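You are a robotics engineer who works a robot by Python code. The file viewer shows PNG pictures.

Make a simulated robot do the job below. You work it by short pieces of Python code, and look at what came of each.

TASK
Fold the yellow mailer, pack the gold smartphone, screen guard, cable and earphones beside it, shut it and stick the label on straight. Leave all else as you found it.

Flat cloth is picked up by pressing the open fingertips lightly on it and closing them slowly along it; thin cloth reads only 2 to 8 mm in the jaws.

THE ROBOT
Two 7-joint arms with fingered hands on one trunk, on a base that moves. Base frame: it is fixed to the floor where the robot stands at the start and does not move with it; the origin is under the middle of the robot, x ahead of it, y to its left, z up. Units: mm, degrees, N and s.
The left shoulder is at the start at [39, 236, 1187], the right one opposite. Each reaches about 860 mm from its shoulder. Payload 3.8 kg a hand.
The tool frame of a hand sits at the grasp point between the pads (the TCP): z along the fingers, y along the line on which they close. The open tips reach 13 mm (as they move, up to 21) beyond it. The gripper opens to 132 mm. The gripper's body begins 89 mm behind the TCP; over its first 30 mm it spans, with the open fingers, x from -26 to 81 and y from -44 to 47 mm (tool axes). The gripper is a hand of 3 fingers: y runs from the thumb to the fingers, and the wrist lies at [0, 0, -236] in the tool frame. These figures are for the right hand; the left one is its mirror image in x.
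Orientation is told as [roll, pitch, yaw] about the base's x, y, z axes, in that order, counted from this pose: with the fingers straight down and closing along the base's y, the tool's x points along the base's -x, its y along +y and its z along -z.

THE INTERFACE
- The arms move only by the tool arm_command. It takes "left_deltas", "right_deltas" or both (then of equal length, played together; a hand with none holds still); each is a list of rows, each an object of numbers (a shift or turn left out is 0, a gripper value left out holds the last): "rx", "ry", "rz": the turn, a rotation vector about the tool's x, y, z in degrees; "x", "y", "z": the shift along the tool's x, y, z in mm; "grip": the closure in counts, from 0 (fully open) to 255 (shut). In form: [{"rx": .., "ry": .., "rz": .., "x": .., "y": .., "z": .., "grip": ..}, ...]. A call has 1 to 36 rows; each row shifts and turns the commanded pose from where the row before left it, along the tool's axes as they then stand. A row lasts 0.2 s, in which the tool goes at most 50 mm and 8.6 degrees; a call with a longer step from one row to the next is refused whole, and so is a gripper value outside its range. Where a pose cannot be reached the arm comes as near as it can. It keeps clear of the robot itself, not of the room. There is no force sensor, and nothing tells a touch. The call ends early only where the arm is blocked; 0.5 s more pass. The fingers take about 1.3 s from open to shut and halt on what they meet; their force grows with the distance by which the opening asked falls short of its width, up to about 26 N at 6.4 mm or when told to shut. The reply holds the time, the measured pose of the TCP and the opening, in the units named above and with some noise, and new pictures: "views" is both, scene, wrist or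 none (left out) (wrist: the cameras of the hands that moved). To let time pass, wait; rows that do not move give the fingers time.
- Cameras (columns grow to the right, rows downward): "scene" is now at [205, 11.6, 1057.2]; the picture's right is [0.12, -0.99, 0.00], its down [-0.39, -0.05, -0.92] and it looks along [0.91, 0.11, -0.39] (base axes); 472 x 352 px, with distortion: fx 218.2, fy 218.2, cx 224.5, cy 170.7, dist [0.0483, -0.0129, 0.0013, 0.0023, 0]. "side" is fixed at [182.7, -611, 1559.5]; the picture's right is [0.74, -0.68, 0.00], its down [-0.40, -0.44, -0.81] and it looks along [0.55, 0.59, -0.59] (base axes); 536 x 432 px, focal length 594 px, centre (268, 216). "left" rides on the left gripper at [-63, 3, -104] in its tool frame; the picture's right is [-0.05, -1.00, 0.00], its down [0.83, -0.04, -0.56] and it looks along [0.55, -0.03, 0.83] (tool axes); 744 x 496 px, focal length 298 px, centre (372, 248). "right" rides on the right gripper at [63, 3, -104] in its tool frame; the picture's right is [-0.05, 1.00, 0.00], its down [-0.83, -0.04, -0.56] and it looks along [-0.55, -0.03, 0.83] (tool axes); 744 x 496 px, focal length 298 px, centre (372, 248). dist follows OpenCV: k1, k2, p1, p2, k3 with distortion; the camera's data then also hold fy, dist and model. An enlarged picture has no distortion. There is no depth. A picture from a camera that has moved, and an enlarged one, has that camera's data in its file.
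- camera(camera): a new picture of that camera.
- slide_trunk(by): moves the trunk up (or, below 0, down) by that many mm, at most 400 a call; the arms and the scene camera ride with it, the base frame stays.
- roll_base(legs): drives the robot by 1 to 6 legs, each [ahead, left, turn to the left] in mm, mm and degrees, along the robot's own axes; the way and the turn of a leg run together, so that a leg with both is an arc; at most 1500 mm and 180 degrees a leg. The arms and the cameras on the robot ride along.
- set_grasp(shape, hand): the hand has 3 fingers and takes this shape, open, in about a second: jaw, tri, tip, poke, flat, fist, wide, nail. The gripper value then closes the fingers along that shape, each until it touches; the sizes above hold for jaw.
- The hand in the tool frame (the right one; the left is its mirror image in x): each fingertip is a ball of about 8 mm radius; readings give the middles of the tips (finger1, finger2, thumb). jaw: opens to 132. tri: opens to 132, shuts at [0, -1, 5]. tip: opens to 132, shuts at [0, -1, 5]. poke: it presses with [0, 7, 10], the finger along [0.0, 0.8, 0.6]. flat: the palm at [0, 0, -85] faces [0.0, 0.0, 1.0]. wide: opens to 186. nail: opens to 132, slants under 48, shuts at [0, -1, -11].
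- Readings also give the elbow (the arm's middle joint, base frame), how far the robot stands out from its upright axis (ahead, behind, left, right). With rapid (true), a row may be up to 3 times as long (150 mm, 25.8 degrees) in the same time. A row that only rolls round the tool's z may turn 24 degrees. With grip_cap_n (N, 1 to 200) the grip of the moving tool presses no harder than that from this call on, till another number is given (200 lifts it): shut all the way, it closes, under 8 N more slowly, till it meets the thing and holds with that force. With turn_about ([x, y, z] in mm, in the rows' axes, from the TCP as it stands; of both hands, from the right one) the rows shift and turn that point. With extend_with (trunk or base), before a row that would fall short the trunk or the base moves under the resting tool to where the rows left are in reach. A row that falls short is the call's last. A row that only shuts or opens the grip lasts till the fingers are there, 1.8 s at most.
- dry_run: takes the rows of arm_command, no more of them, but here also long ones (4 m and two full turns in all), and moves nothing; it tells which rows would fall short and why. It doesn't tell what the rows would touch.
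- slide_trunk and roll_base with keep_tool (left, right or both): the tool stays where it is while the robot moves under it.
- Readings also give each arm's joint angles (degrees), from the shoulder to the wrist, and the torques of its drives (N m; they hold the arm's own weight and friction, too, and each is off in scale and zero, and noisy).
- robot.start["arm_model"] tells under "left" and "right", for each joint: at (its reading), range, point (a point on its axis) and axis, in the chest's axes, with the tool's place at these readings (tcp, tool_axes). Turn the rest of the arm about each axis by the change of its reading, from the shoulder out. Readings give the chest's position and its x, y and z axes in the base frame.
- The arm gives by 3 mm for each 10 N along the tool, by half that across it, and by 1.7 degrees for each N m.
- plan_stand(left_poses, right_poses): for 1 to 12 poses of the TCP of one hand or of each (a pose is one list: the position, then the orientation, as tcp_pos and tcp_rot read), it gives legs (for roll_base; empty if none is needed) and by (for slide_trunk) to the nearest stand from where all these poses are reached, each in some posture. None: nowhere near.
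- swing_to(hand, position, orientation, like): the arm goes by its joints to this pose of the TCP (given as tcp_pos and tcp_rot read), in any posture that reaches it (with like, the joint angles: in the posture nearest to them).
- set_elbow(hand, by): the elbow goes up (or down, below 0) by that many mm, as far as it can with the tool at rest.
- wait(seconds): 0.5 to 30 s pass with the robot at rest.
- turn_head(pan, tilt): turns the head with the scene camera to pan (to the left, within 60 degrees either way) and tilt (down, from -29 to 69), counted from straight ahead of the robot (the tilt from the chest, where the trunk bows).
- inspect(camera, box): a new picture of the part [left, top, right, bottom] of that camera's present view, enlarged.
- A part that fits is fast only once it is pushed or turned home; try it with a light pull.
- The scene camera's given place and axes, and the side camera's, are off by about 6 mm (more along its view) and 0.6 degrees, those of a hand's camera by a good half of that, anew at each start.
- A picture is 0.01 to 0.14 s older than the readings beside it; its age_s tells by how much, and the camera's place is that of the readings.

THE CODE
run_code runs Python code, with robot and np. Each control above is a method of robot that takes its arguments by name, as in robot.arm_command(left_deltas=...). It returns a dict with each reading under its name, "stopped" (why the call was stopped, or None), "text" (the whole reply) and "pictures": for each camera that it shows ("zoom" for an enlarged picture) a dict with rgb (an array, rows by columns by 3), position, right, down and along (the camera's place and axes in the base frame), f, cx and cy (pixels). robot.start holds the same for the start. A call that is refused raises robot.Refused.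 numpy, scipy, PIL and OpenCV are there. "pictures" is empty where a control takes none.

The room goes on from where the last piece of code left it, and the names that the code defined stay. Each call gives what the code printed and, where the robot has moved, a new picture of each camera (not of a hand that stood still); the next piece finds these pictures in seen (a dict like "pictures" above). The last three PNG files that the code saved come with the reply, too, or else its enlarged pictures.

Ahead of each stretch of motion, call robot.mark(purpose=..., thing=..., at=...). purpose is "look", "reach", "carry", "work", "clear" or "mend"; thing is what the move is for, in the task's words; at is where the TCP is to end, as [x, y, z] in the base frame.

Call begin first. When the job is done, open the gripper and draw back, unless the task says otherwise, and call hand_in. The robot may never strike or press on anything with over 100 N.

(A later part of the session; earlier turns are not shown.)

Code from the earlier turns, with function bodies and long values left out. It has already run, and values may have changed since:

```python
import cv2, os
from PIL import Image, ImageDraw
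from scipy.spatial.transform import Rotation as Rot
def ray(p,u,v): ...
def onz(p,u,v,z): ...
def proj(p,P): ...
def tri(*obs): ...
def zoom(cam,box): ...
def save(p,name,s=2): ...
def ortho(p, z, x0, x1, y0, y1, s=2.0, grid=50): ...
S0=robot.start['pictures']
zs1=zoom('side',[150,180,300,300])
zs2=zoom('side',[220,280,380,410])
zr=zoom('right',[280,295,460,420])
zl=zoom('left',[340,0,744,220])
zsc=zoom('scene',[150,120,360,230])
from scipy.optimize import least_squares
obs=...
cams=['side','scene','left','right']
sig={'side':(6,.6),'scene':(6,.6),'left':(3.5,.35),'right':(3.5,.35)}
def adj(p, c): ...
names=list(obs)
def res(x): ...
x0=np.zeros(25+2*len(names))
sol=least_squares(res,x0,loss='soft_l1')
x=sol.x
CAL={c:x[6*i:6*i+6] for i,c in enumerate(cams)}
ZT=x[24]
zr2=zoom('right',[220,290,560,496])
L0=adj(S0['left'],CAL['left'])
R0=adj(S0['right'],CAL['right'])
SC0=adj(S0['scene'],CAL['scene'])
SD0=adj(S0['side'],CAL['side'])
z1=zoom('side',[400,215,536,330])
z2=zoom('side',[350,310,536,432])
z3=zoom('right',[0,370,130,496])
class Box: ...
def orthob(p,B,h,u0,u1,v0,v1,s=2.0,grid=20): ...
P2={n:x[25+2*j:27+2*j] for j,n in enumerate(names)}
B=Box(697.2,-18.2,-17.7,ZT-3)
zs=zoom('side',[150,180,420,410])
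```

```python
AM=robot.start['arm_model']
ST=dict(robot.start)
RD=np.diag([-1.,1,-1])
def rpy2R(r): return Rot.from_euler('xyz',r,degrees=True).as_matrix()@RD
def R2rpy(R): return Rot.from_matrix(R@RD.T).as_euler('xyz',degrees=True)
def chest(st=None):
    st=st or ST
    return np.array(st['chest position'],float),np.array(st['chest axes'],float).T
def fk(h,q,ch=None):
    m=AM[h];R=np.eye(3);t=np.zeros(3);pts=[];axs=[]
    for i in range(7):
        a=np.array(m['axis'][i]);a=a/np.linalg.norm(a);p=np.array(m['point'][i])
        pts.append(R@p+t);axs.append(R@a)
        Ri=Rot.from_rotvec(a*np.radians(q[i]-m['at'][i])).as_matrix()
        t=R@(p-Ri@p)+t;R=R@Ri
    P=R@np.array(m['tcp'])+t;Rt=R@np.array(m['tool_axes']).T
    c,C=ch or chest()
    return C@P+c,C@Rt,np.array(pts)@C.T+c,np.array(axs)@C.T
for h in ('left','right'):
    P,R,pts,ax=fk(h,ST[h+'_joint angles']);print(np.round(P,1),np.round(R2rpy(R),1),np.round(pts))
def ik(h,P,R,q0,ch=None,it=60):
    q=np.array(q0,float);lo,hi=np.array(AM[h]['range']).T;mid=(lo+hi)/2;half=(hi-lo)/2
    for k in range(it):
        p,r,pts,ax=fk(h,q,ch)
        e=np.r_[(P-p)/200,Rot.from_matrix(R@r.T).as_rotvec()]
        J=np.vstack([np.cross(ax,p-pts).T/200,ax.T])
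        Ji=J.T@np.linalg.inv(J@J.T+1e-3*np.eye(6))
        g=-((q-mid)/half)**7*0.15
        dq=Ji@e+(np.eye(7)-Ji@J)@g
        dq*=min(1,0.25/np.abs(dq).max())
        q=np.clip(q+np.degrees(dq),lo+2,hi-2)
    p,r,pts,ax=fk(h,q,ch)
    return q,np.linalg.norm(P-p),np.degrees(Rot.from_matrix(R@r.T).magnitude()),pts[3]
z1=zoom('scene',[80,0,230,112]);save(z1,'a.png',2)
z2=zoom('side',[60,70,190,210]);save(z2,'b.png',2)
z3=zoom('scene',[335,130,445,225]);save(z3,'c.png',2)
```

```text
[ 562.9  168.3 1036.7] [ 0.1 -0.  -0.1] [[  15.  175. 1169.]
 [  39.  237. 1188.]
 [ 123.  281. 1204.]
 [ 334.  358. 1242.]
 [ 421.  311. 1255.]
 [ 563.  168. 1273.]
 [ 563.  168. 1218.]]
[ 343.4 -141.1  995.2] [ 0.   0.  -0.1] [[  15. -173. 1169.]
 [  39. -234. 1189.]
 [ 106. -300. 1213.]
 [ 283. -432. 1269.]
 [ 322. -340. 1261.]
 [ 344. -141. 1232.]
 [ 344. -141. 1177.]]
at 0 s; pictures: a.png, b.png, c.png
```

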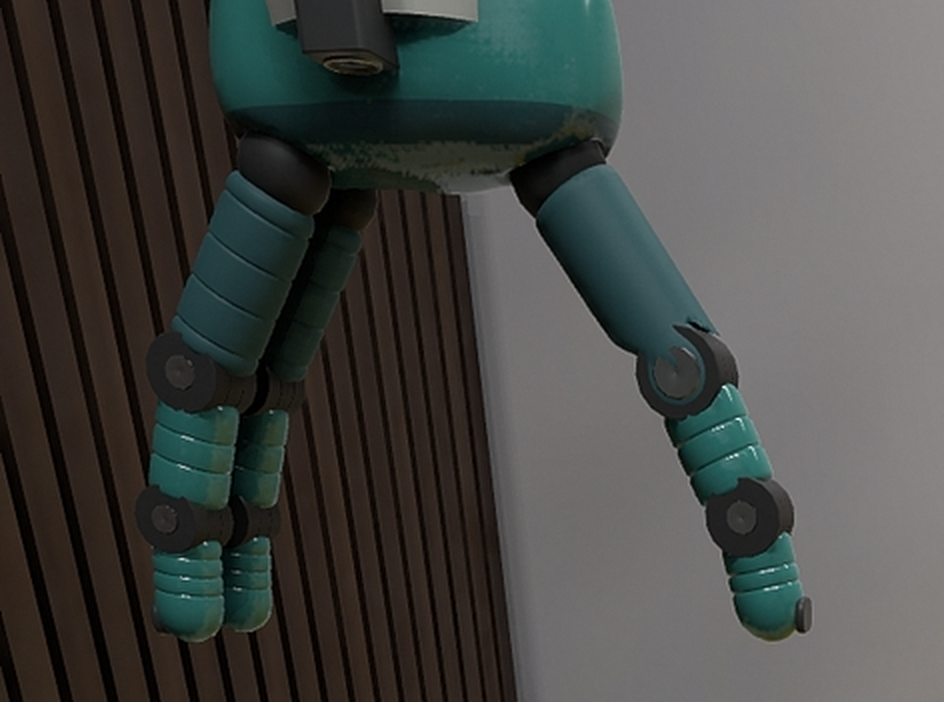

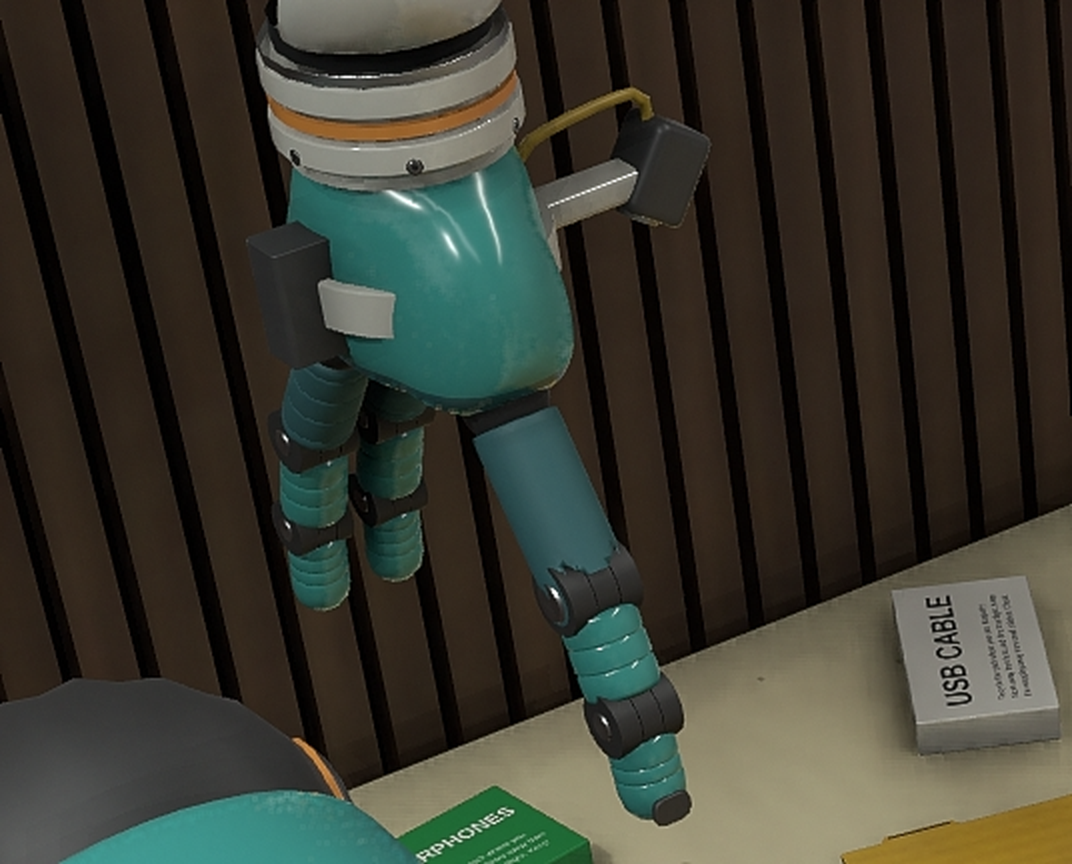

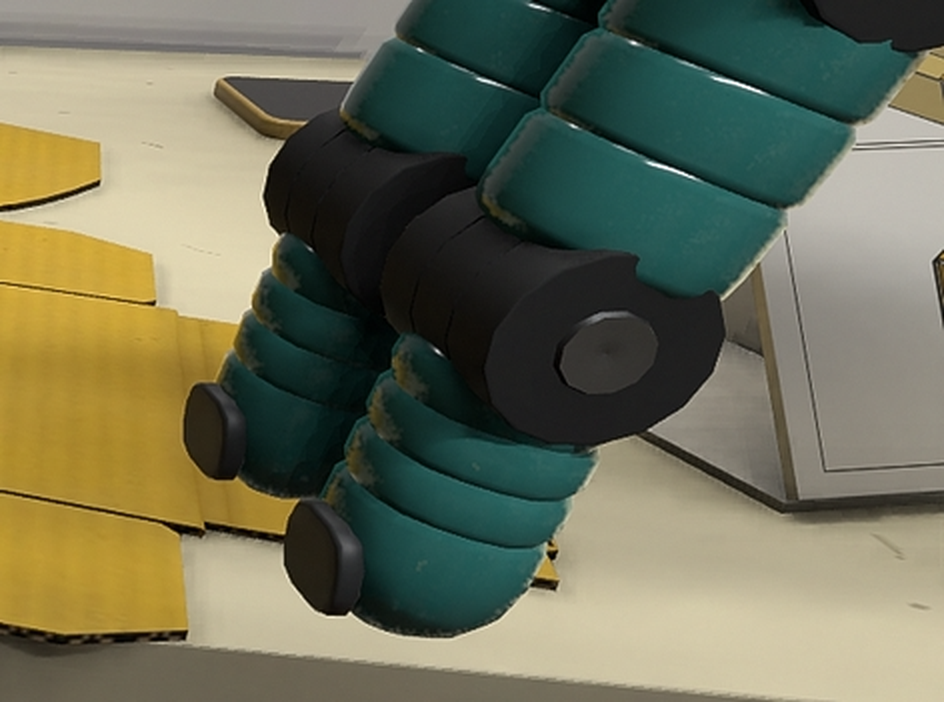

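```python
z1=zoom('scene',[155,145,215,190]);save(z1,'a.png',2)
z2=zoom('right',[360,295,450,345]);save(z2['rgb'][::-1,::-1],'b.png',1.4)
z3=zoom('side',[275,350,365,410]);save(z3,'c.png',2)
```

```text
at 0 s; pictures: a.png, b.png, c.png
```

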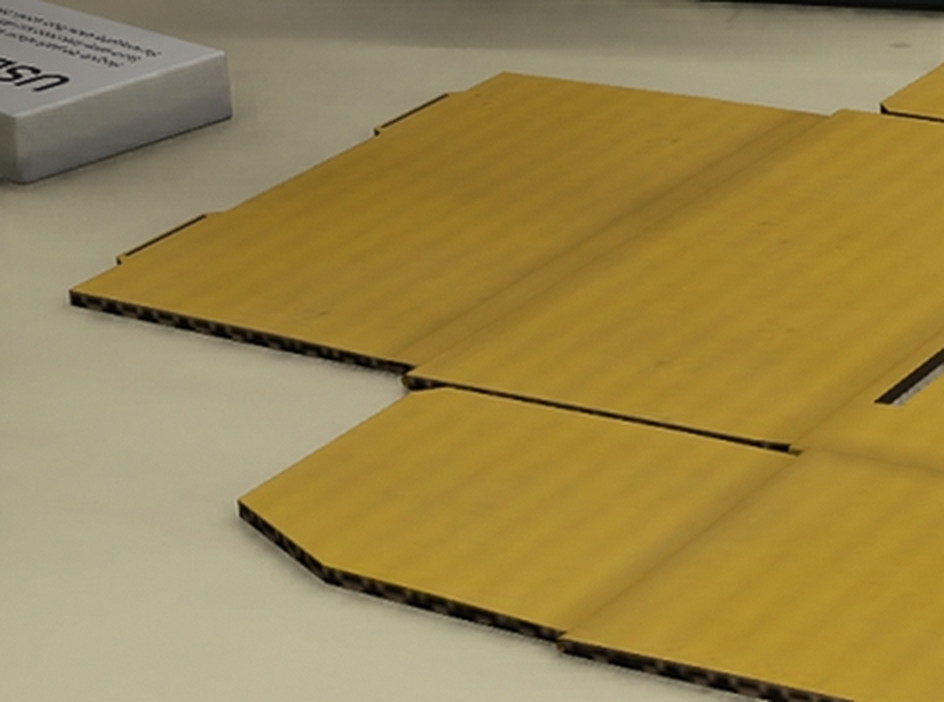

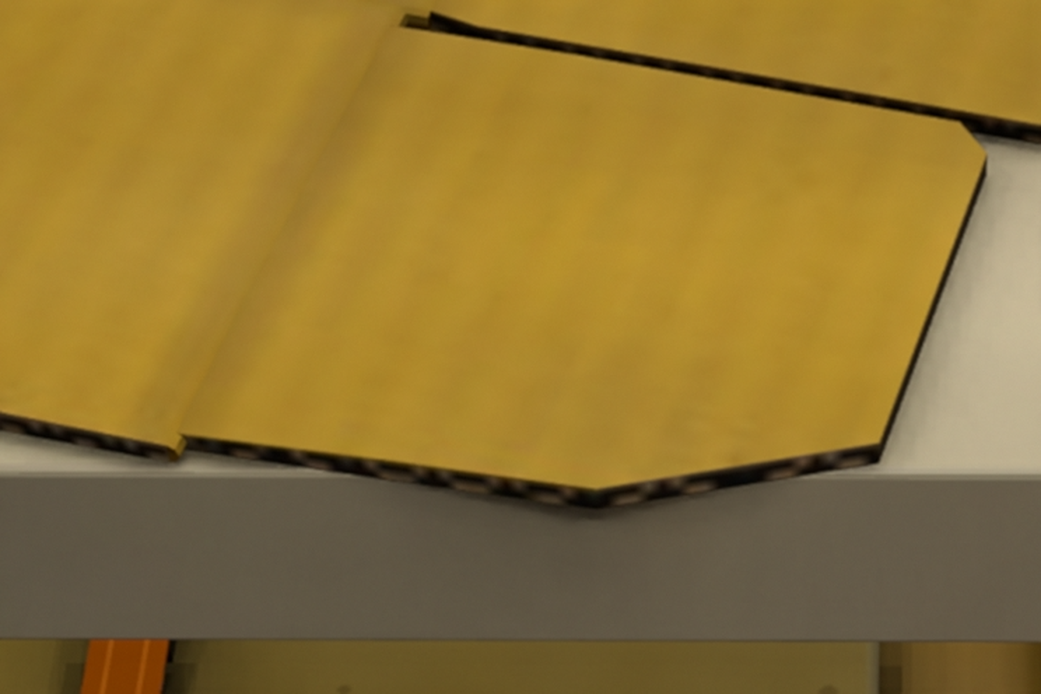

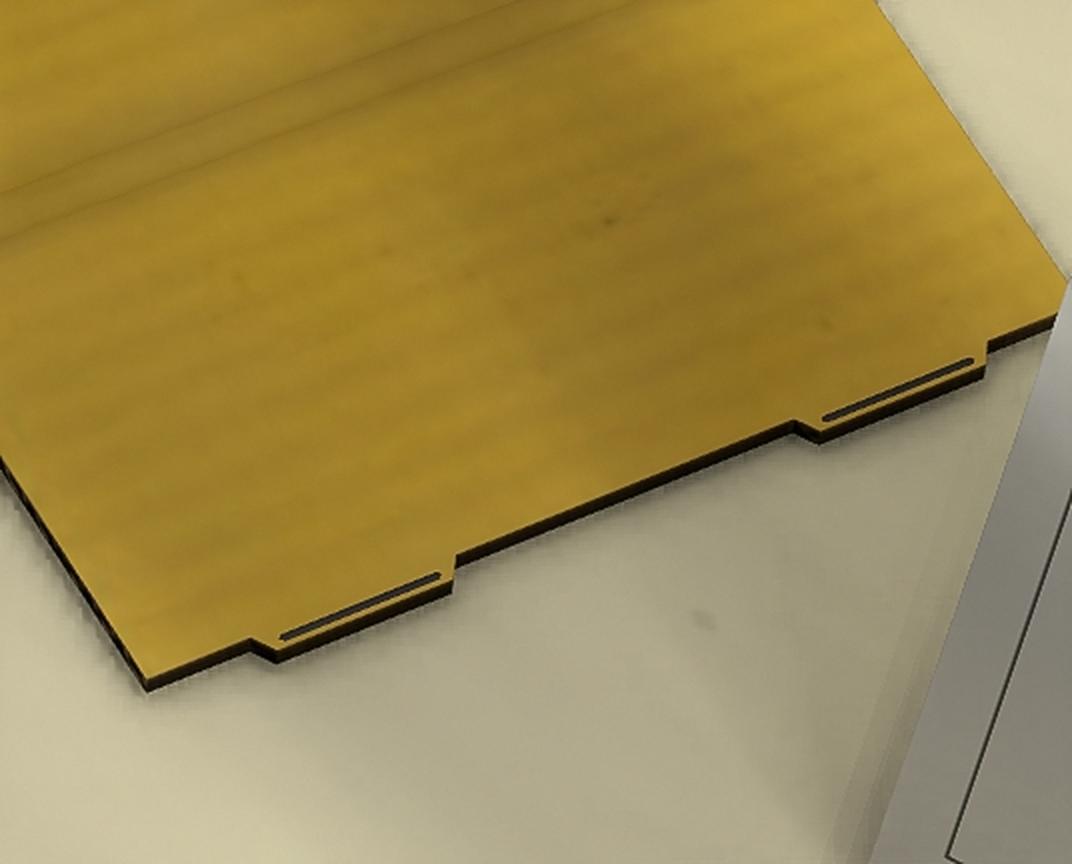

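```python
CMD={}
def meas(h,st=None):
    st=st or ST
    return np.array(st[h+'_tcp_pos'],float),rpy2R(st[h+'_tcp_rot'])
def upd(r):
    for k,v in r.items():
        if k!='pictures': ST[k]=v
    if r.get('stopped'): print('STOPPED:',r['stopped'])
    return r
def sync(hs=('left','right')):
    for h in hs: CMD[h]=meas(h)
GR={'left':0,'right':0}
def rep(hs=('left','right')):
    for h in hs:
        P,R=meas(h);Pc,Rc=CMD[h]
        print(h,'tcp',np.round(P,1),'rpy',ST[h+'_tcp_rot'],'err',np.round(P-Pc,1),'rot err',np.round(np.degrees(Rot.from_matrix(R@Rc.T).as_rotvec()),1),'w',ST[h+'_width'])
        print('   tips',ST[h+'_fingertips'],'q',ST[h+'_joint angles'],'elbow',ST[h+'_elbow'],'tq',ST[h+'_joint torques'])
def tipsw(h):
    P,R=meas(h);return np.array(ST[h+'_fingertips'])@R.T+P
robot.mark(purpose='reach',thing='yellow mailer',at=[444,-143,995])
r=upd(robot.roll_base(legs=[[100,0,0]]))
r=upd(robot.turn_head(pan=0,tilt=28))
r=upd(robot.set_grasp(shape='nail',hand='left'))
print(r['text'])
sync()
```

```text
t: 3.7
left_tcp_pos: [662.2, 166.9, 1036.4]
left_tcp_rot: [-0.1, 0.0, 0.0]
left_width: 132.0
left_shape: nail
left_fingertips: [[-12.1, 73.4, 5.1], [11.7, 74.3, 5.0], [0.7, -74.6, 3.4]]
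left_joint angles: [102.0, 49.4, -73.3, 72.4, -81.8, 95.3, -44.7]
left_joint torques: [17.11, 6.04, 7.53, -0.31, -0.05, 0.04, 0.19]
left_elbow: [434.5, 356.6, 1244.1]
right_tcp_pos: [443.7, -142.9, 995.5]
right_tcp_rot: [-0.1, 0.0, -0.1]
right_width: 131.9
right_shape: jaw
right_fingertips: [[11.9, 74.1, 5.0], [-12.1, 74.0, 5.4], [-0.4, -75.0, 3.7]]
right_joint angles: [103.9, 66.5, -79.8, 128.9, 101.7, -81.7, -6.2]
right_joint torques: [12.06, 2.65, 6.1, -1.51, 0.0, -0.07, 0.12]
right_elbow: [382.8, -432.9, 1268.5]
trunk travel left (down, up): [-467.0, 14.0]
robot x, y, heading: [101.2, 2.3, 0.2]
stands out: [650.0, 280.0, 425.0, 501.0]
chest position: [94.2, -0.5, 1171.4]
chest axes: [[0.9818, 0.0, -0.1901], [0.0, 1.0, 0.0], [0.1901, 0.0, 0.9818]]
head pan, tilt: [0.1, 28.0]
at 4 s; pictures: scene, right, left, side
```

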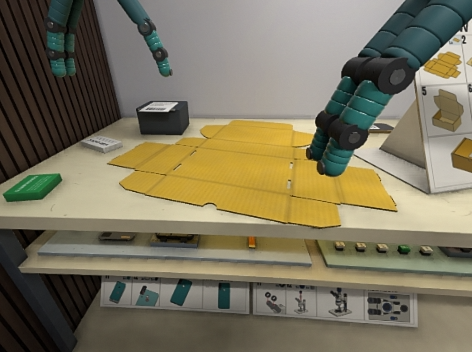

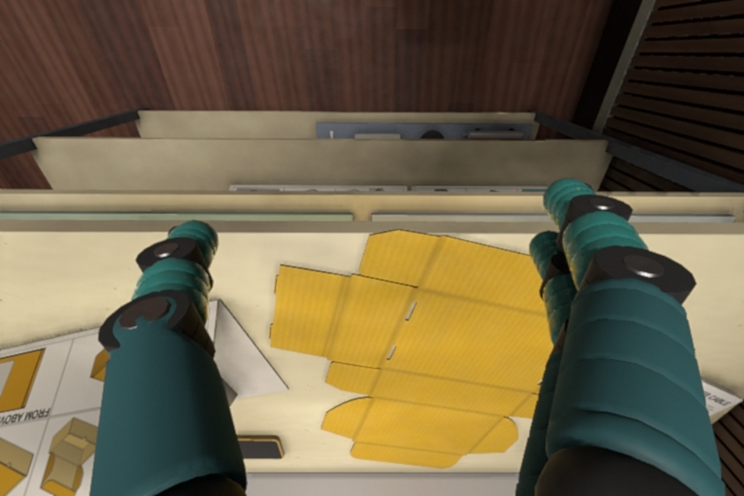

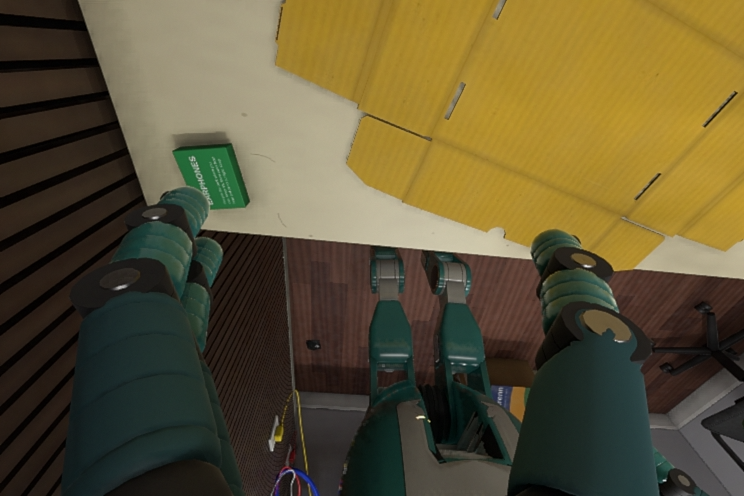

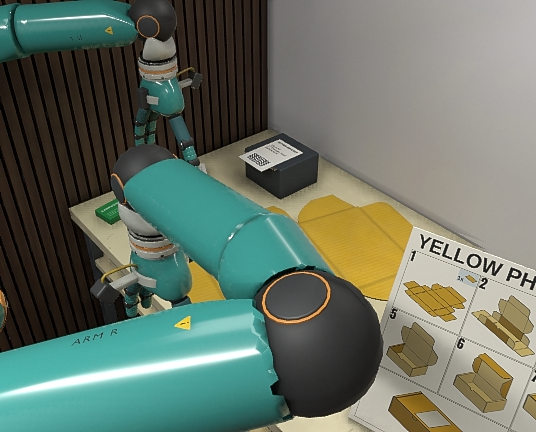

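```python
def Z(cam,box): return adj(zoom(cam,box),CAL[cam])
def pic(cam): return adj(robot.camera(camera=cam)['pictures'][cam],CAL[cam])
zp1=Z('side',[230,120,330,205]);save(zp1,'a.png',1.8)
zp2=Z('scene',[125,90,200,146]);save(zp2,'b.png',2)
zp3=Z('right',[0,330,250,496]);save(zp3['rgb'][::-1,::-1],'c.png',1.4)
```

```text
at 4 s; pictures: a.png, b.png, c.png
```

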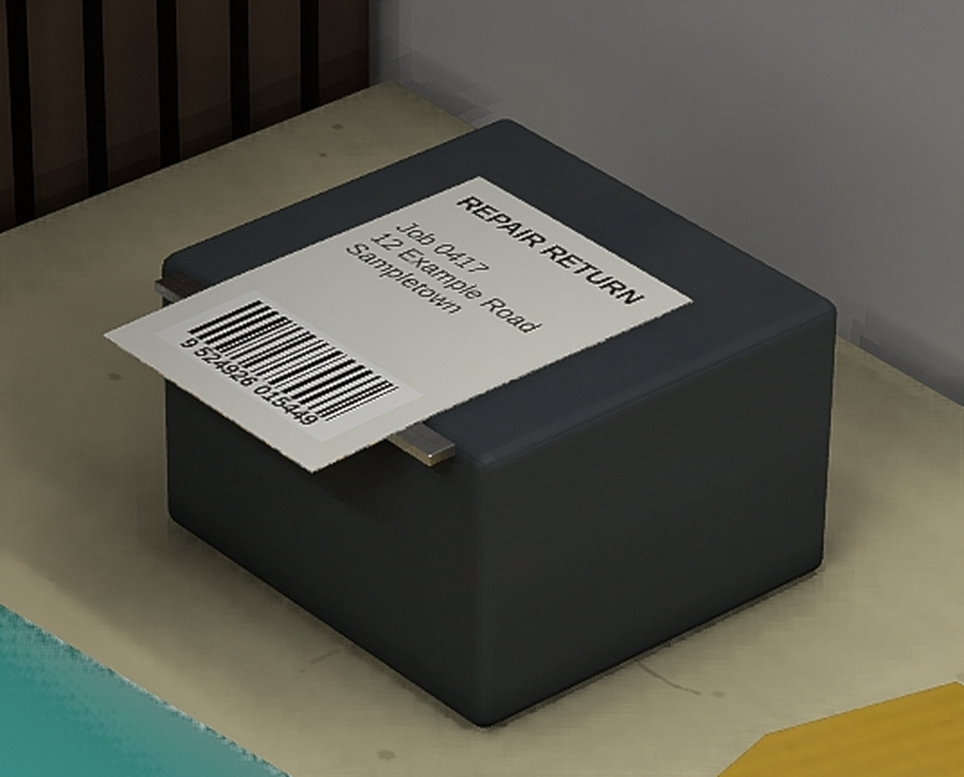

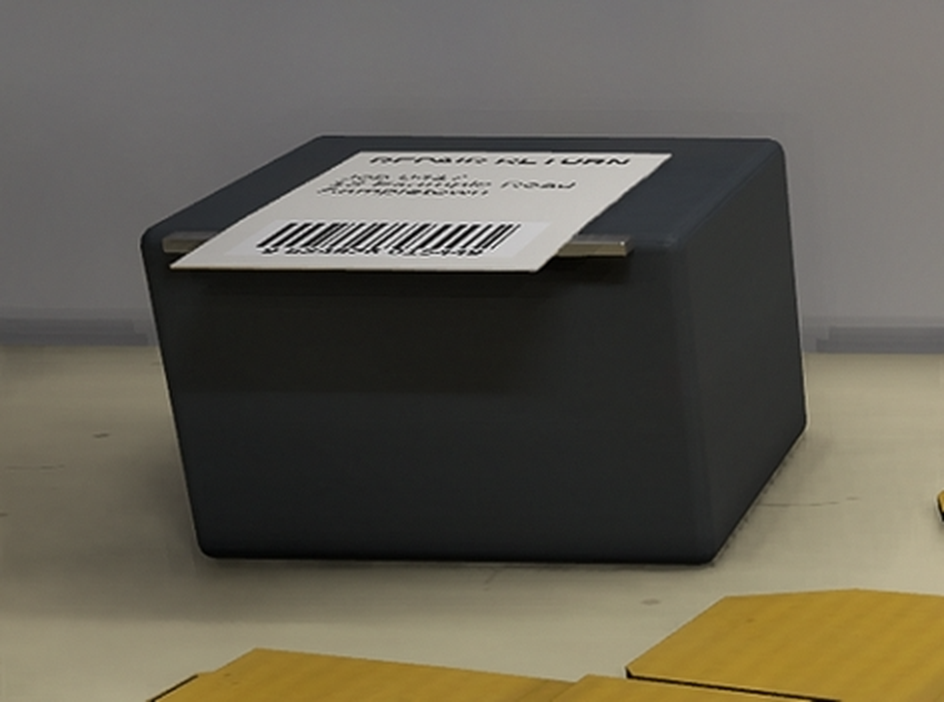

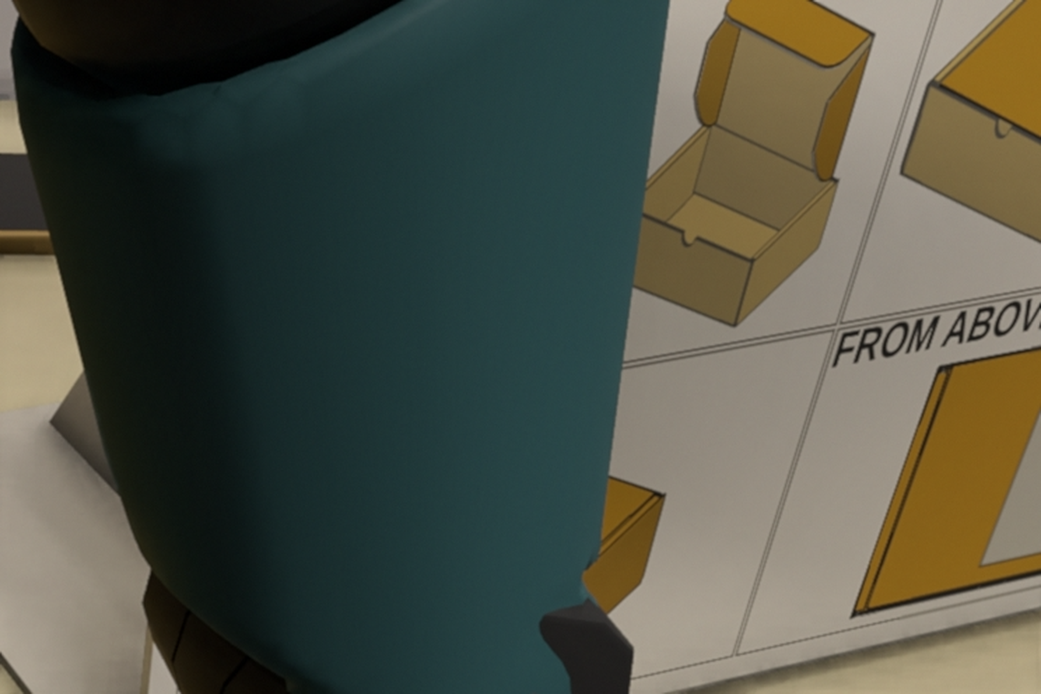

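```python
LAB=[]
for a,b in [((104,335),(170,267)),((313,471),(536,270)),((692,301),(671,153)),((480,177),(360,152))]:
    P,e=tri((zp1,a[0]/1.8,a[1]/1.8),(zp2,b[0]/2,b[1]/2));LAB.append(P);print(np.round(P,1),e)
LAB=np.array(LAB)
print('printer',tri((zp1,484/1.8,726/1.8),(zp2,712/2,563/2)),onz(zp1,170/1.8,520/1.8,853),onz(zp1,822/1.8,570/1.8,853))
from scipy.interpolate import CubicSpline, PchipInterpolator
from scipy.spatial.transform import Slerp
def unit(a): a=np.array(a,float);return a/np.linalg.norm(a)
def ori(z,y):
    z=unit(z);y=np.array(y,float);y=unit(y-z*(y@z));return np.stack([np.cross(y,z),y,z],1)
def rot(ax,deg): return Rot.from_rotvec(unit(ax)*np.radians(deg)).as_matrix()
def ang(Ra,Rb): return np.degrees(Rot.from_matrix(Ra.T@Rb).magnitude())
def at(P,R,tp): return (np.array(P,float)-R@np.array(tp,float),R)   # TCP pose that puts tool point tp at P
def path(h,wps,n=None,v=35,w=7,start=None,ease=True):
    # wps: (P,R[,grip]); smooth path through them, gives list of (P,R,grip)
    s0=start or (*CMD[h],GR[h])
    K=[s0]
    for wp in wps: K.append((np.array(wp[0],float),wp[1],wp[2] if len(wp)>2 and wp[2] is not None else K[-1][2]))
    d=[max(np.linalg.norm(b[0]-a[0])/v,ang(a[1],b[1])/w,abs(a[2]-b[2])/60,1e-3) for a,b in zip(K,K[1:])]
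    t=np.r_[0,np.cumsum(d)]
    fp=PchipInterpolator(t,np.array([k[0] for k in K]));fr=Slerp(t,Rot.from_matrix([k[1] for k in K]))
    n0=n
    n=n or max(1,int(np.ceil(t[-1]*(1.15 if ease else 1))))
    while True:
        s=np.arange(1,n+1)/n
        if ease: s=0.65*s+0.35*(3*s*s-2*s**3)
        s=np.clip(s*t[-1],0,t[-1])
        out=[(fp(a),fr(a).as_matrix(),float(np.interp(a,t,[k[2] for k in K]))) for a in s]
        ok=all(np.linalg.norm(b[0]-a[0])<49 and ang(a[1],b[1])<8.5 for a,b in zip([s0]+out,out))
        if ok or n0: return out
        n+=1
def rows(h,pp,start=None):
    P,R=start or CMD[h];out=[];g0=GR[h]
    for p,r,g in pp:
        d=R.T@(p-P);rv=np.degrees(Rot.from_matrix(R.T@r).as_rotvec())
        row=dict(x=float(d[0]),y=float(d[1]),z=float(d[2]),rx=float(rv[0]),ry=float(rv[1]),rz=float(rv[2]))
        if int(round(g))!=int(round(g0)): row['grip']=int(round(g));g0=g
        out.append(row);P,R=p,r
    return out
def pad(pp,n): return pp+[pp[-1]]*(n-len(pp))
def hold(h,n): return [(*CMD[h],GR[h])]*n
def go(left=None,right=None,**kw):
    pp={k:v for k,v in (('left',left),('right',right)) if v}
    n=max(len(v) for v in pp.values());pp={k:pad(v,n) for k,v in pp.items()}
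    for i in range(0,n,36):
        a={k+'_deltas':rows(k,v[i:i+36]) for k,v in pp.items()}
        r=upd(robot.arm_command(**a,**kw))
        if r['stopped']:
            print(r['text']);return r
        for k,v in pp.items():
            e=v[i:i+36][-1];CMD[k]=(e[0],e[1]);GR[k]=e[2]
    rep(tuple(pp));return r
def dry(left=None,right=None):
    pp={k:v for k,v in (('left',left),('right',right)) if v}
    n=max(len(v) for v in pp.values());pp={k:pad(v,n) for k,v in pp.items()}
    if n>36:
        idx=np.unique(np.round(np.linspace(0,n-1,36)).astype(int));pp={k:[v[i] for i in idx] for k,v in pp.items()}
    r=robot.dry_run(**{k+'_deltas':rows(k,v) for k,v in pp.items()});print(r['text']);return r
def ikpath(h,pp,q=None,show=4):
    q=np.array(q if q is not None else ST[h+'_joint angles'])
    for i,(p,r,*_) in enumerate(pp):
        q,e,ea,el=ik(h,p,r,q,it=12)
        if i%show==0 or i==len(pp)-1 or e>3: print(i,np.round(q),round(e,1),round(ea,1),'elbow',np.round(el))
    return q
# spheres of the hand body (right hand; left mirrored)
HB=[((0,y,z),28) for y in(-19,0,19) for z in(-110,-130)]+[((-36,0,-98),12),((-36,0,-125),12),((66,3,-108),20),((0,0,-160),45),((0,0,-195),42),((0,0,-236),48)]
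def body(h,P,R):
    m=np.array([-1 if h=='left' else 1,1,1])
    return [(P+R@(np.array(c)*m),r) for c,r in HB]
def segd(p,a,b):
    t=np.clip((p-a)@(b-a)/((b-a)@(b-a)),0,1);return np.linalg.norm(p-a-t*(b-a))
CARD=[np.array(a,float) for a in([603,-323,853],[732,-290,1100],[819,-668,1100],[690,-701,853])]
def quad_d(p,Q):
    a=Q[0];e1=Q[1]-a;e2=Q[3]-a
    s=np.clip((p-a)@e1/(e1@e1),0,1);t=np.clip((p-a)@e2/(e2@e2),0,1);return np.linalg.norm(p-a-s*e1-t*e2)
def boxd(p,lo,hi): return np.linalg.norm(np.maximum(0,np.maximum(np.array(lo)-p,p-np.array(hi))))
def clear(h,pp):
    o={'card':1e9,'printer':1e9,'table':1e9,'wall':1e9}
    for P,R,*_ in pp:
        for c,r in body(h,P,R):
            o['card']=min(o['card'],quad_d(c,CARD)-r)
            o['printer']=min(o['printer'],boxd(c,[868,120,850],[1005,243,930])-r)
            o['table']=min(o['table'],boxd(c,[531+0.05*c[1],-900,815],[1100,400,ZT])-r)
            o['wall']=min(o['wall'],528-0.05*c[0]-c[1]-r)
    print(h,'clear',{k:round(v) for k,v in o.items()})
def holdpose(Bx,u,v,hh,tilt=35):
    R=Bx.R@rot([1,0,0],0)@rot([0,1,0],-tilt)@RD
    tp=np.array(ST['right_fingertips'])
    for k in range(3):
        a=R@tp[0];b=R@tp[2]
        R=rot(Bx.R[:,0],-np.degrees(np.arctan2(a[2]-b[2],148)))@R
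    mid=(tp[0]+tp[2])/2
    return at(Bx.w([u,v,hh+8]),R,mid)
ph=holdpose(B,0,0,3+14)
print(ph[0],R2rpy(ph[1]),np.array(ST['right_fingertips'])@ph[1].T+ph[0])
pr=path('right',[(ph[0]+[-25,-15,50],ph[1]),ph]);ikpath('right',pr);clear('right',pr);dry(right=pr)
```

```text
[865.5 220.8 929.3] [0.2, 0.2]
[861.3 145.3 929.1] [0.2, 0.2]
[972.9 138.6 930.8] [0.2, 0.2]
[977.7 214.1 930.6] [0.1, 0.1]
printer (array([893.10309905, 122.7738975 , 856.89461338]), [0.5, 0.5]) [902.39879118 242.81830679 853.        ] [1002.09132024  119.97266353  853.        ]
[699.33338243 -18.80084089 885.19502547] [  3.80357625 -34.94066067 -19.88056602] [[715.45512287  54.34445526 878.31933374]
 [734.15015195  47.50623333 891.73218611]
 [678.94487713 -90.74445526 878.31932894]]
0 [106.  64. -82. 125.  99. -81.  -5.] 0.0 0.0 elbow [ 391. -419. 1272.]
4 [109.  48. -89. 107.  82. -76.   4.] 0.0 0.0 elbow [ 433. -343. 1266.]
8 [105.  33. -94.  91.  61. -74.  18.] 0.0 0.0 elbow [ 458. -268. 1220.]
10 [100.  27. -94.  82.  57. -72.  16.] 0.0 0.0 elbow [ 461. -248. 1182.]
right clear {'card': 231, 'printer': 225, 'table': 60, 'wall': 439}
every row is in reach
right fingertips at the last pose, as now bent (base frame): [[715.0, 55.0, 878.0], [734.0, 48.0, 892.0], [679.0, -90.0, 877.0]]
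at 4 s; pictures: scene, side
```

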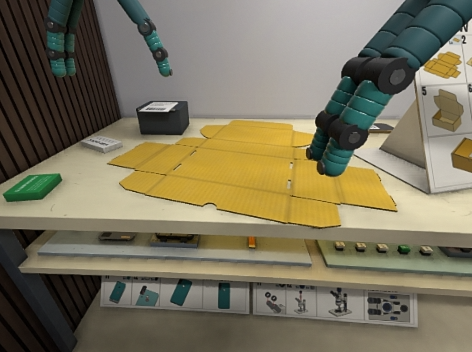

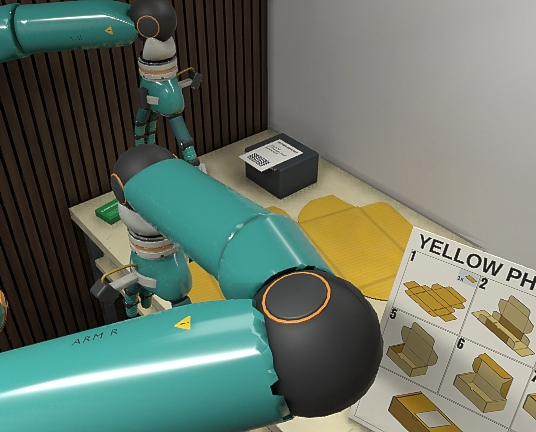

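```python
UP=np.array([0,0,1.])
def lean(yh,t):
    # fingers on the side yh (horizontal), wrist leaning to that side by t
    yh=unit(yh);t=np.radians(t)
    return ori(-yh*np.sin(t)-UP*np.cos(t),yh*np.cos(t)-UP*np.sin(t))
B2=Box(608,-12,-5,ZT-3)
yh=B2.R@unit([-.5,.87,0])
Rl=lean(yh,25)
pl=path('left',[(B2.w([165,165,70]),Rl,168)],n=len(pr))
ikpath('left',pl);clear('left',pl)
robot.mark(purpose='reach',thing='yellow mailer',at=list(ph[0]))
r=go(left=pl,right=pr)
print(tipsw('right'),tipsw('left'))
```

```text
0 [104.  50. -78.  71. -78.  91. -45.] 0.0 0.0 elbow [ 433.  355. 1248.]
4 [102.  46. -84.  60. -72.  78. -46.] 0.0 0.0 elbow [ 441.  341. 1228.]
8 [ 95.  39. -80.  44. -68.  70. -48.] 0.0 0.0 elbow [ 452.  315. 1184.]
10 [ 93.  35. -78.  35. -67.  67. -51.] 0.0 0.0 elbow [ 455.  298. 1166.]
left clear {'card': 417, 'printer': 79, 'table': 131, 'wall': 214}
left tcp [788.3 137.3 923.2] rpy [-24.9, 0.1, 24.9] err [ 1.5 -0.7 -0.1] rot err [0.  0.1 0. ] w 49.7
   tips [[-12.0, 31.4, -10.7], [11.4, 30.9, -11.0], [0.1, -34.2, -10.1]] q [89.8, 34.0, -66.0, 35.5, -78.2, 70.8, -49.3] elbow [455.9, 299.8, 1149.9] tq [18.47, 7.6, 5.4, 1.39, 0.15, -0.27, 0.22]
right tcp [698.8 -17.8 884.7] rpy [4.0, -34.9, -19.7] err [-0.5  1.  -0.5] rot err [ 0.2 -0.   0.3] w 131.9
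   tips [[11.9, 74.1, 5.0], [-12.1, 74.0, 5.4], [-0.4, -75.0, 3.7]] q [98.8, 27.5, -92.9, 82.3, 56.1, -72.4, 15.1] elbow [463.5, -251.0, 1177.3] tq [16.31, 4.55, 6.14, -0.84, -0.58, -0.05, 0.2]
[[714.5493438   55.44631637 878.04002187]
 [733.27539025  48.66510019 891.43854013]
 [678.78160533 -89.82678753 877.61087074]] [[785.29054777 172.26983342 919.66390783]
 [764.20428187 162.12117003 920.18737889]
 [799.51706764 112.99505335 946.76070801]]
at 6 s; pictures: scene, right, left, side
```

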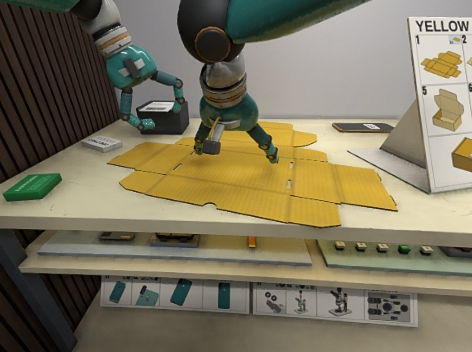

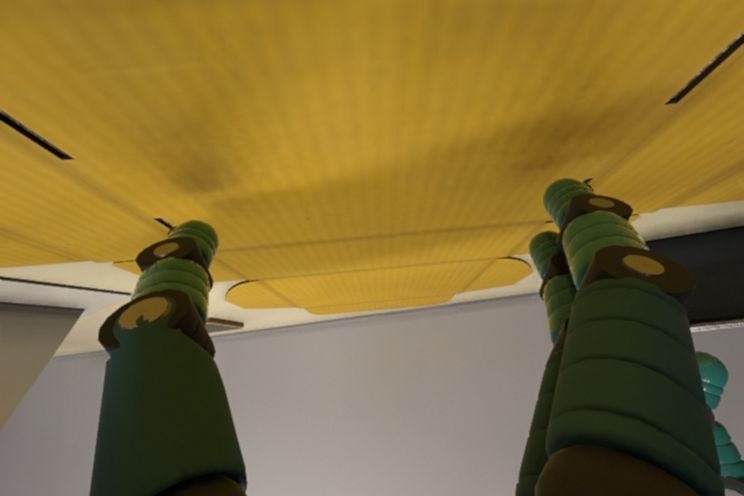

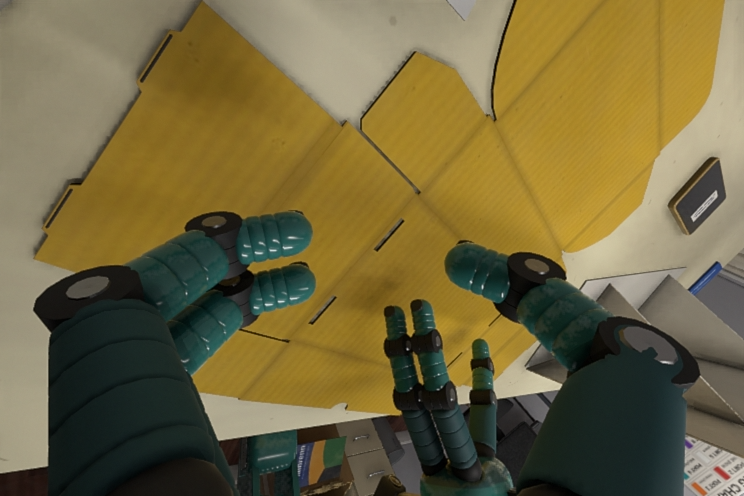

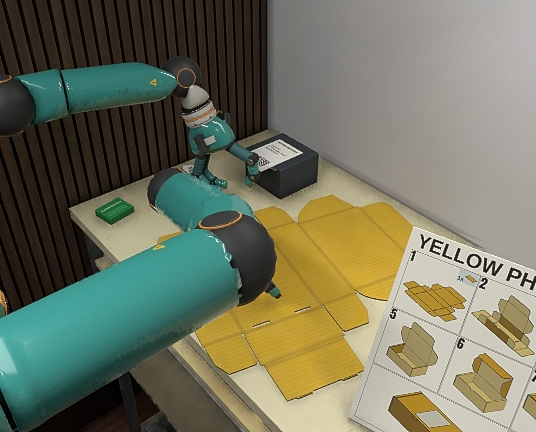

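```python
za=Z('left',[620,140,744,330]);save(za,'a.png',1.5)
zb=Z('scene',[100,85,175,141]);save(zb,'b.png',2)
zc=Z('scene',[320,95,420,170]);save(zc,'c.png',2)
```

```text
at 6 s; pictures: a.png, b.png, c.png
```

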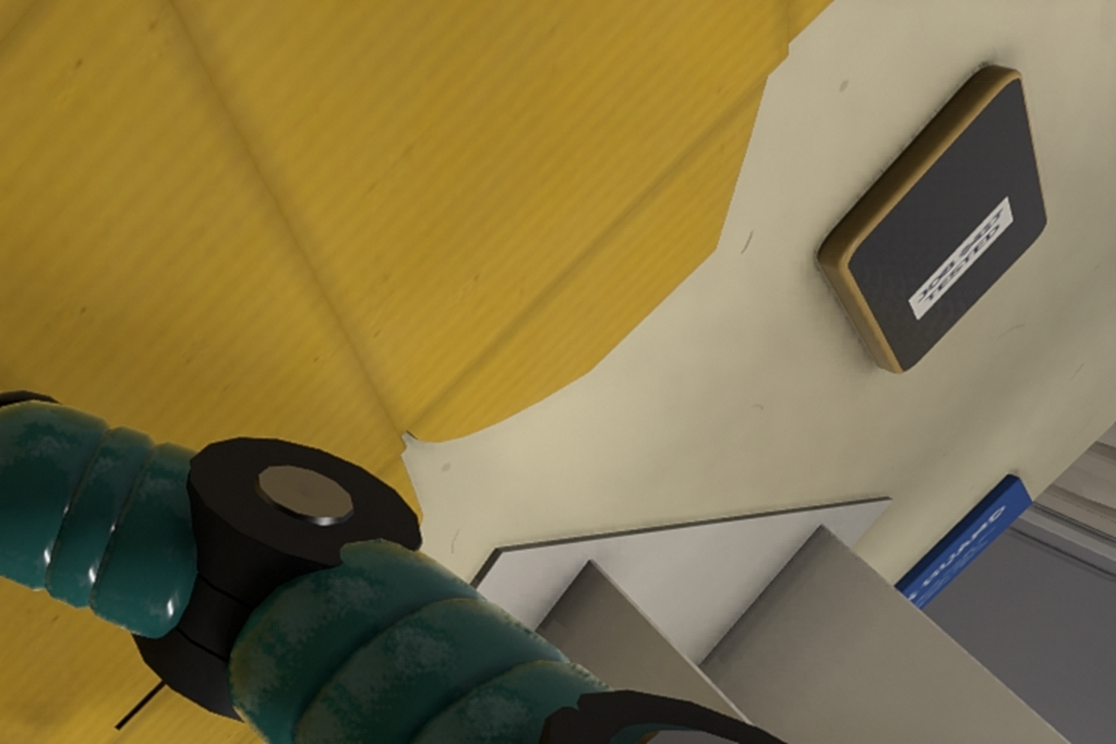

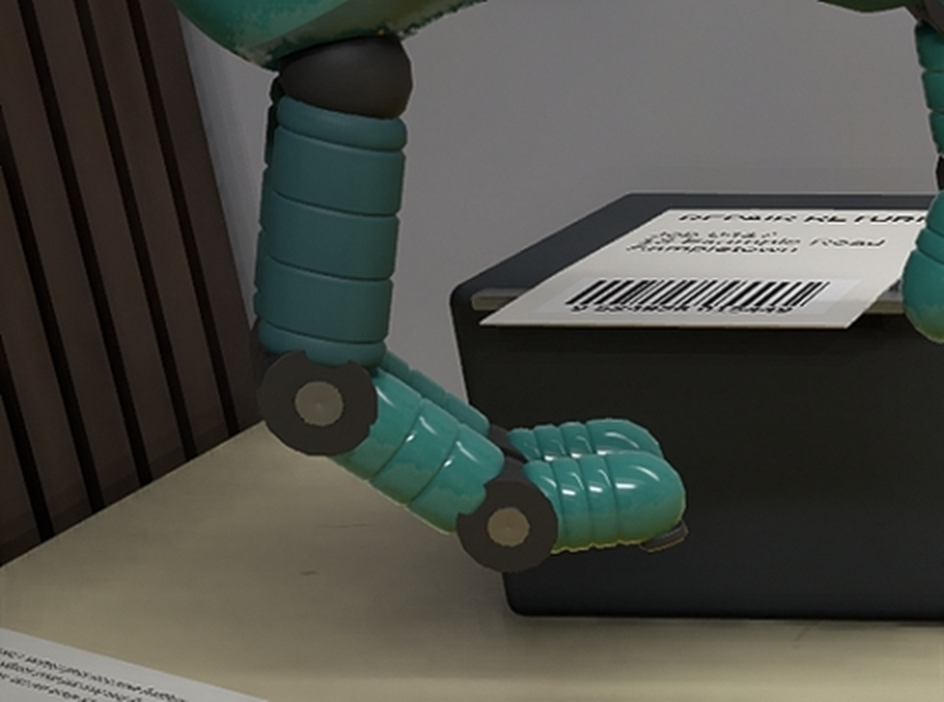

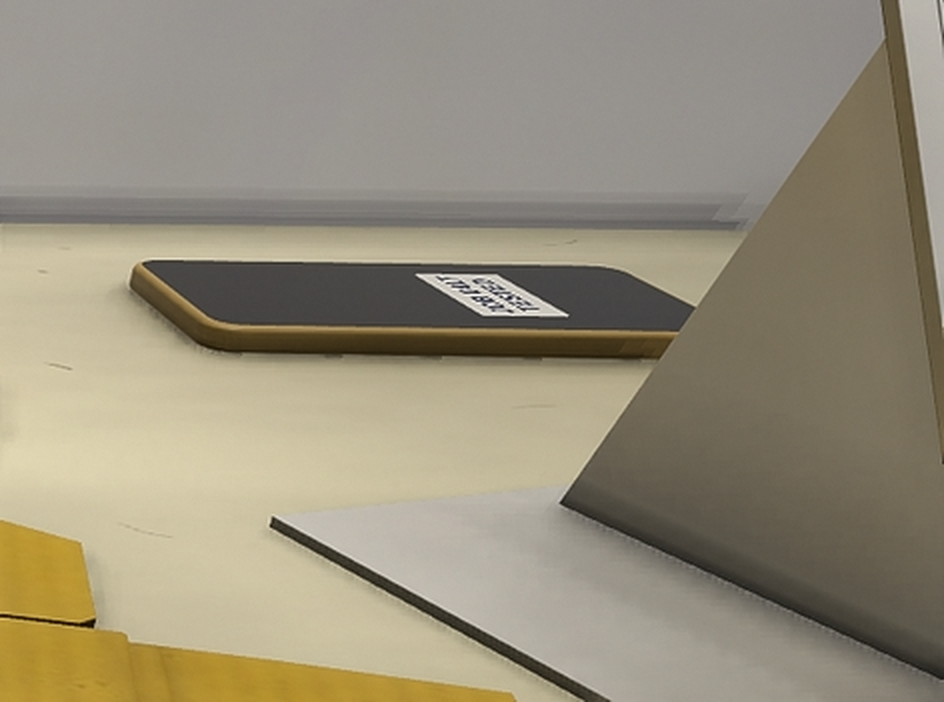

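```python
def ontool(p,u,v,h,xt):
    P,R=meas(h);o,d=ray(p,u,v);o=R.T@(o-P);d=R.T@d
    return o+d*(xt-o[0])/d[0]
for n,(a,b,xt) in {'dip':(508,526,21),'pip':(319,403,22),'ball':(648,487,11.4),'nail0':(642,552,15),'nail1':(686,538,15),'nail1t':(684,527,15),'dipbottom':(507,571,20),'mcp':(345,75,11.4)}.items():
    print(n,np.round(ontool(zb,a/2,b/2,'left',xt),1))
def toolview(p,h,xt,y0,y1,z0,z1,s=10):
    P,R=meas(h);ys=y1-(np.arange(int((y1-y0)*s))+.5)/s;zs_=z0+(np.arange(int((z1-z0)*s))+.5)/s
    Zg,Y=np.meshgrid(zs_,ys,indexing='ij');W=np.stack([np.full(Y.size,xt),Y.ravel(),Zg.ravel()],1)@R.T+P
    uv=proj(p,W).astype(np.float32)-.5
    im=cv2.remap(p['rgb'],uv[:,0].reshape(Y.shape),uv[:,1].reshape(Y.shape),cv2.INTER_CUBIC)
    im=(255*(im/255.)**0.6).astype(np.uint8)
    for y in range(int(np.ceil(y0/10))*10,int(y1)+1,10):
        cv2.putText(im,str(y),(int((y1-y)*s)-8,12),0,.4,(255,0,0),1)
        for z in range(int(np.ceil(z0/10))*10,int(z1)+1,10):
            cv2.circle(im,(int((y1-y)*s),int((z-z0)*s)),2,(255,0,0),-1);cv2.putText(im,str(z),(2,int((z-z0)*s)+4),0,.4,(255,0,0),1)
    return im
zb2=Z('scene',[118,108,160,139])
Image.fromarray(toolview(zb2,'left',13,10,100,-55,10,11)).save('a.png')
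zd=Z('left',[220,190,340,270]);save(zd,'b.png',1.2)
print(np.round(onz(za,1015/1.5,476/1.5,861)),np.round(onz(za,897/1.5,585/1.5,861)),np.round(onz(za,1031/1.5,500/1.5,861)))
```

```text
dip [ 21.   47.7 -22.2]
pip [ 22.   60.1 -53.9]
ball [ 11.4  25.3 -13. ]
nail0 [15.  32.4 -5.2]
nail1 [15.  24.9 -3.3]
nail1t [15.  24.1 -5. ]
dipbottom [ 20.   52.4 -15.8]
mcp [ 11.4  27.5 -90.9]
[ 905. -800.  861.] [ 824. -783.  861.] [ 903. -888.  861.]
at 6 s; pictures: a.png, b.png
```

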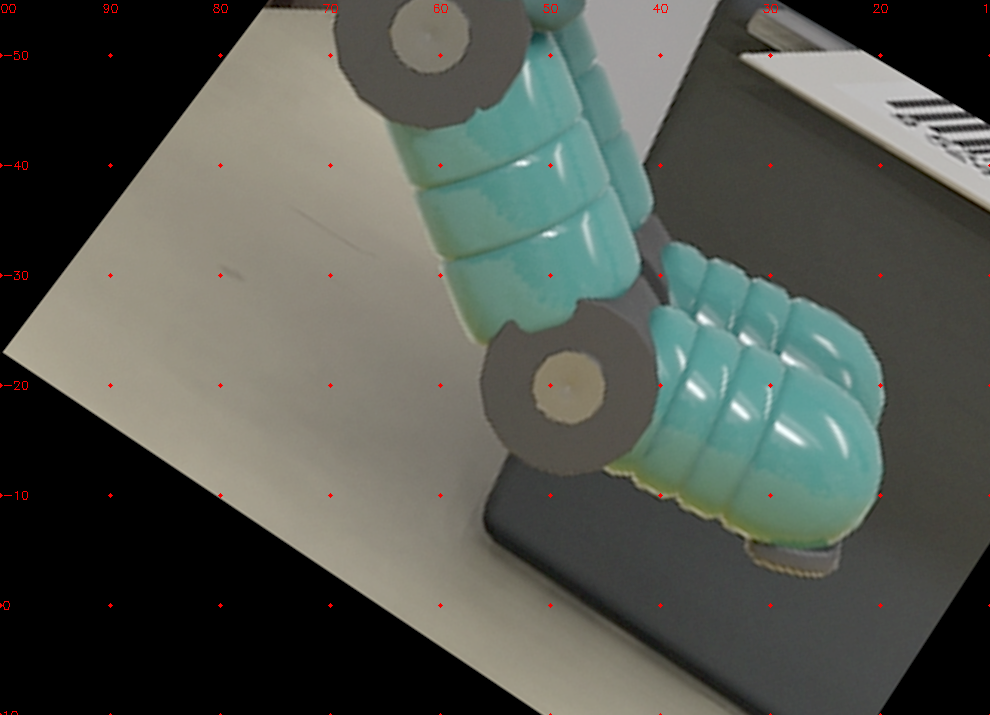

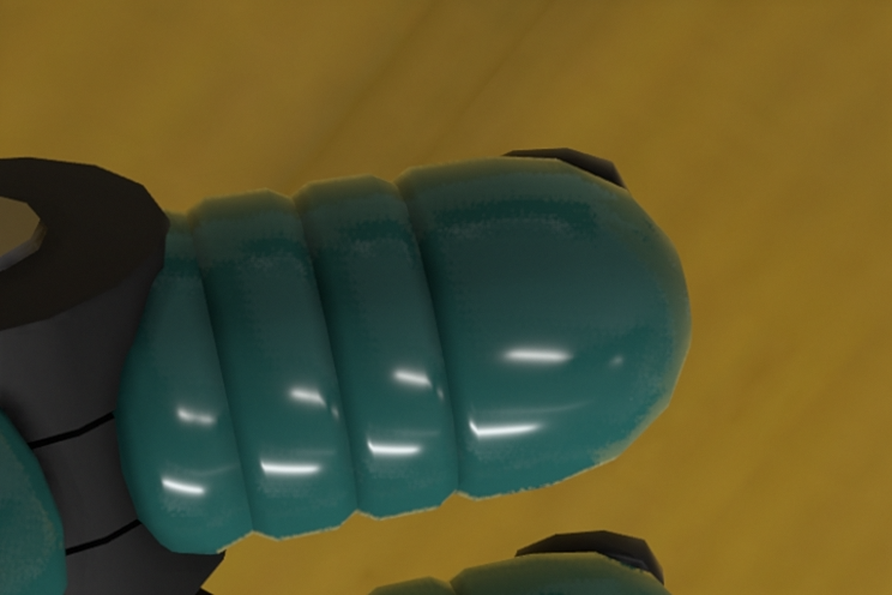

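```python
ze=zoom('right',[0,90,150,190]);zf=zoom('right',[620,30,744,115]);zg=zoom('left',[290,100,520,340])
save(ze,'a.png',1);save(zf,'b.png',1);save(zg,'c.png',1.5)
```

```text
at 6 s; pictures: a.png, b.png, c.png
```

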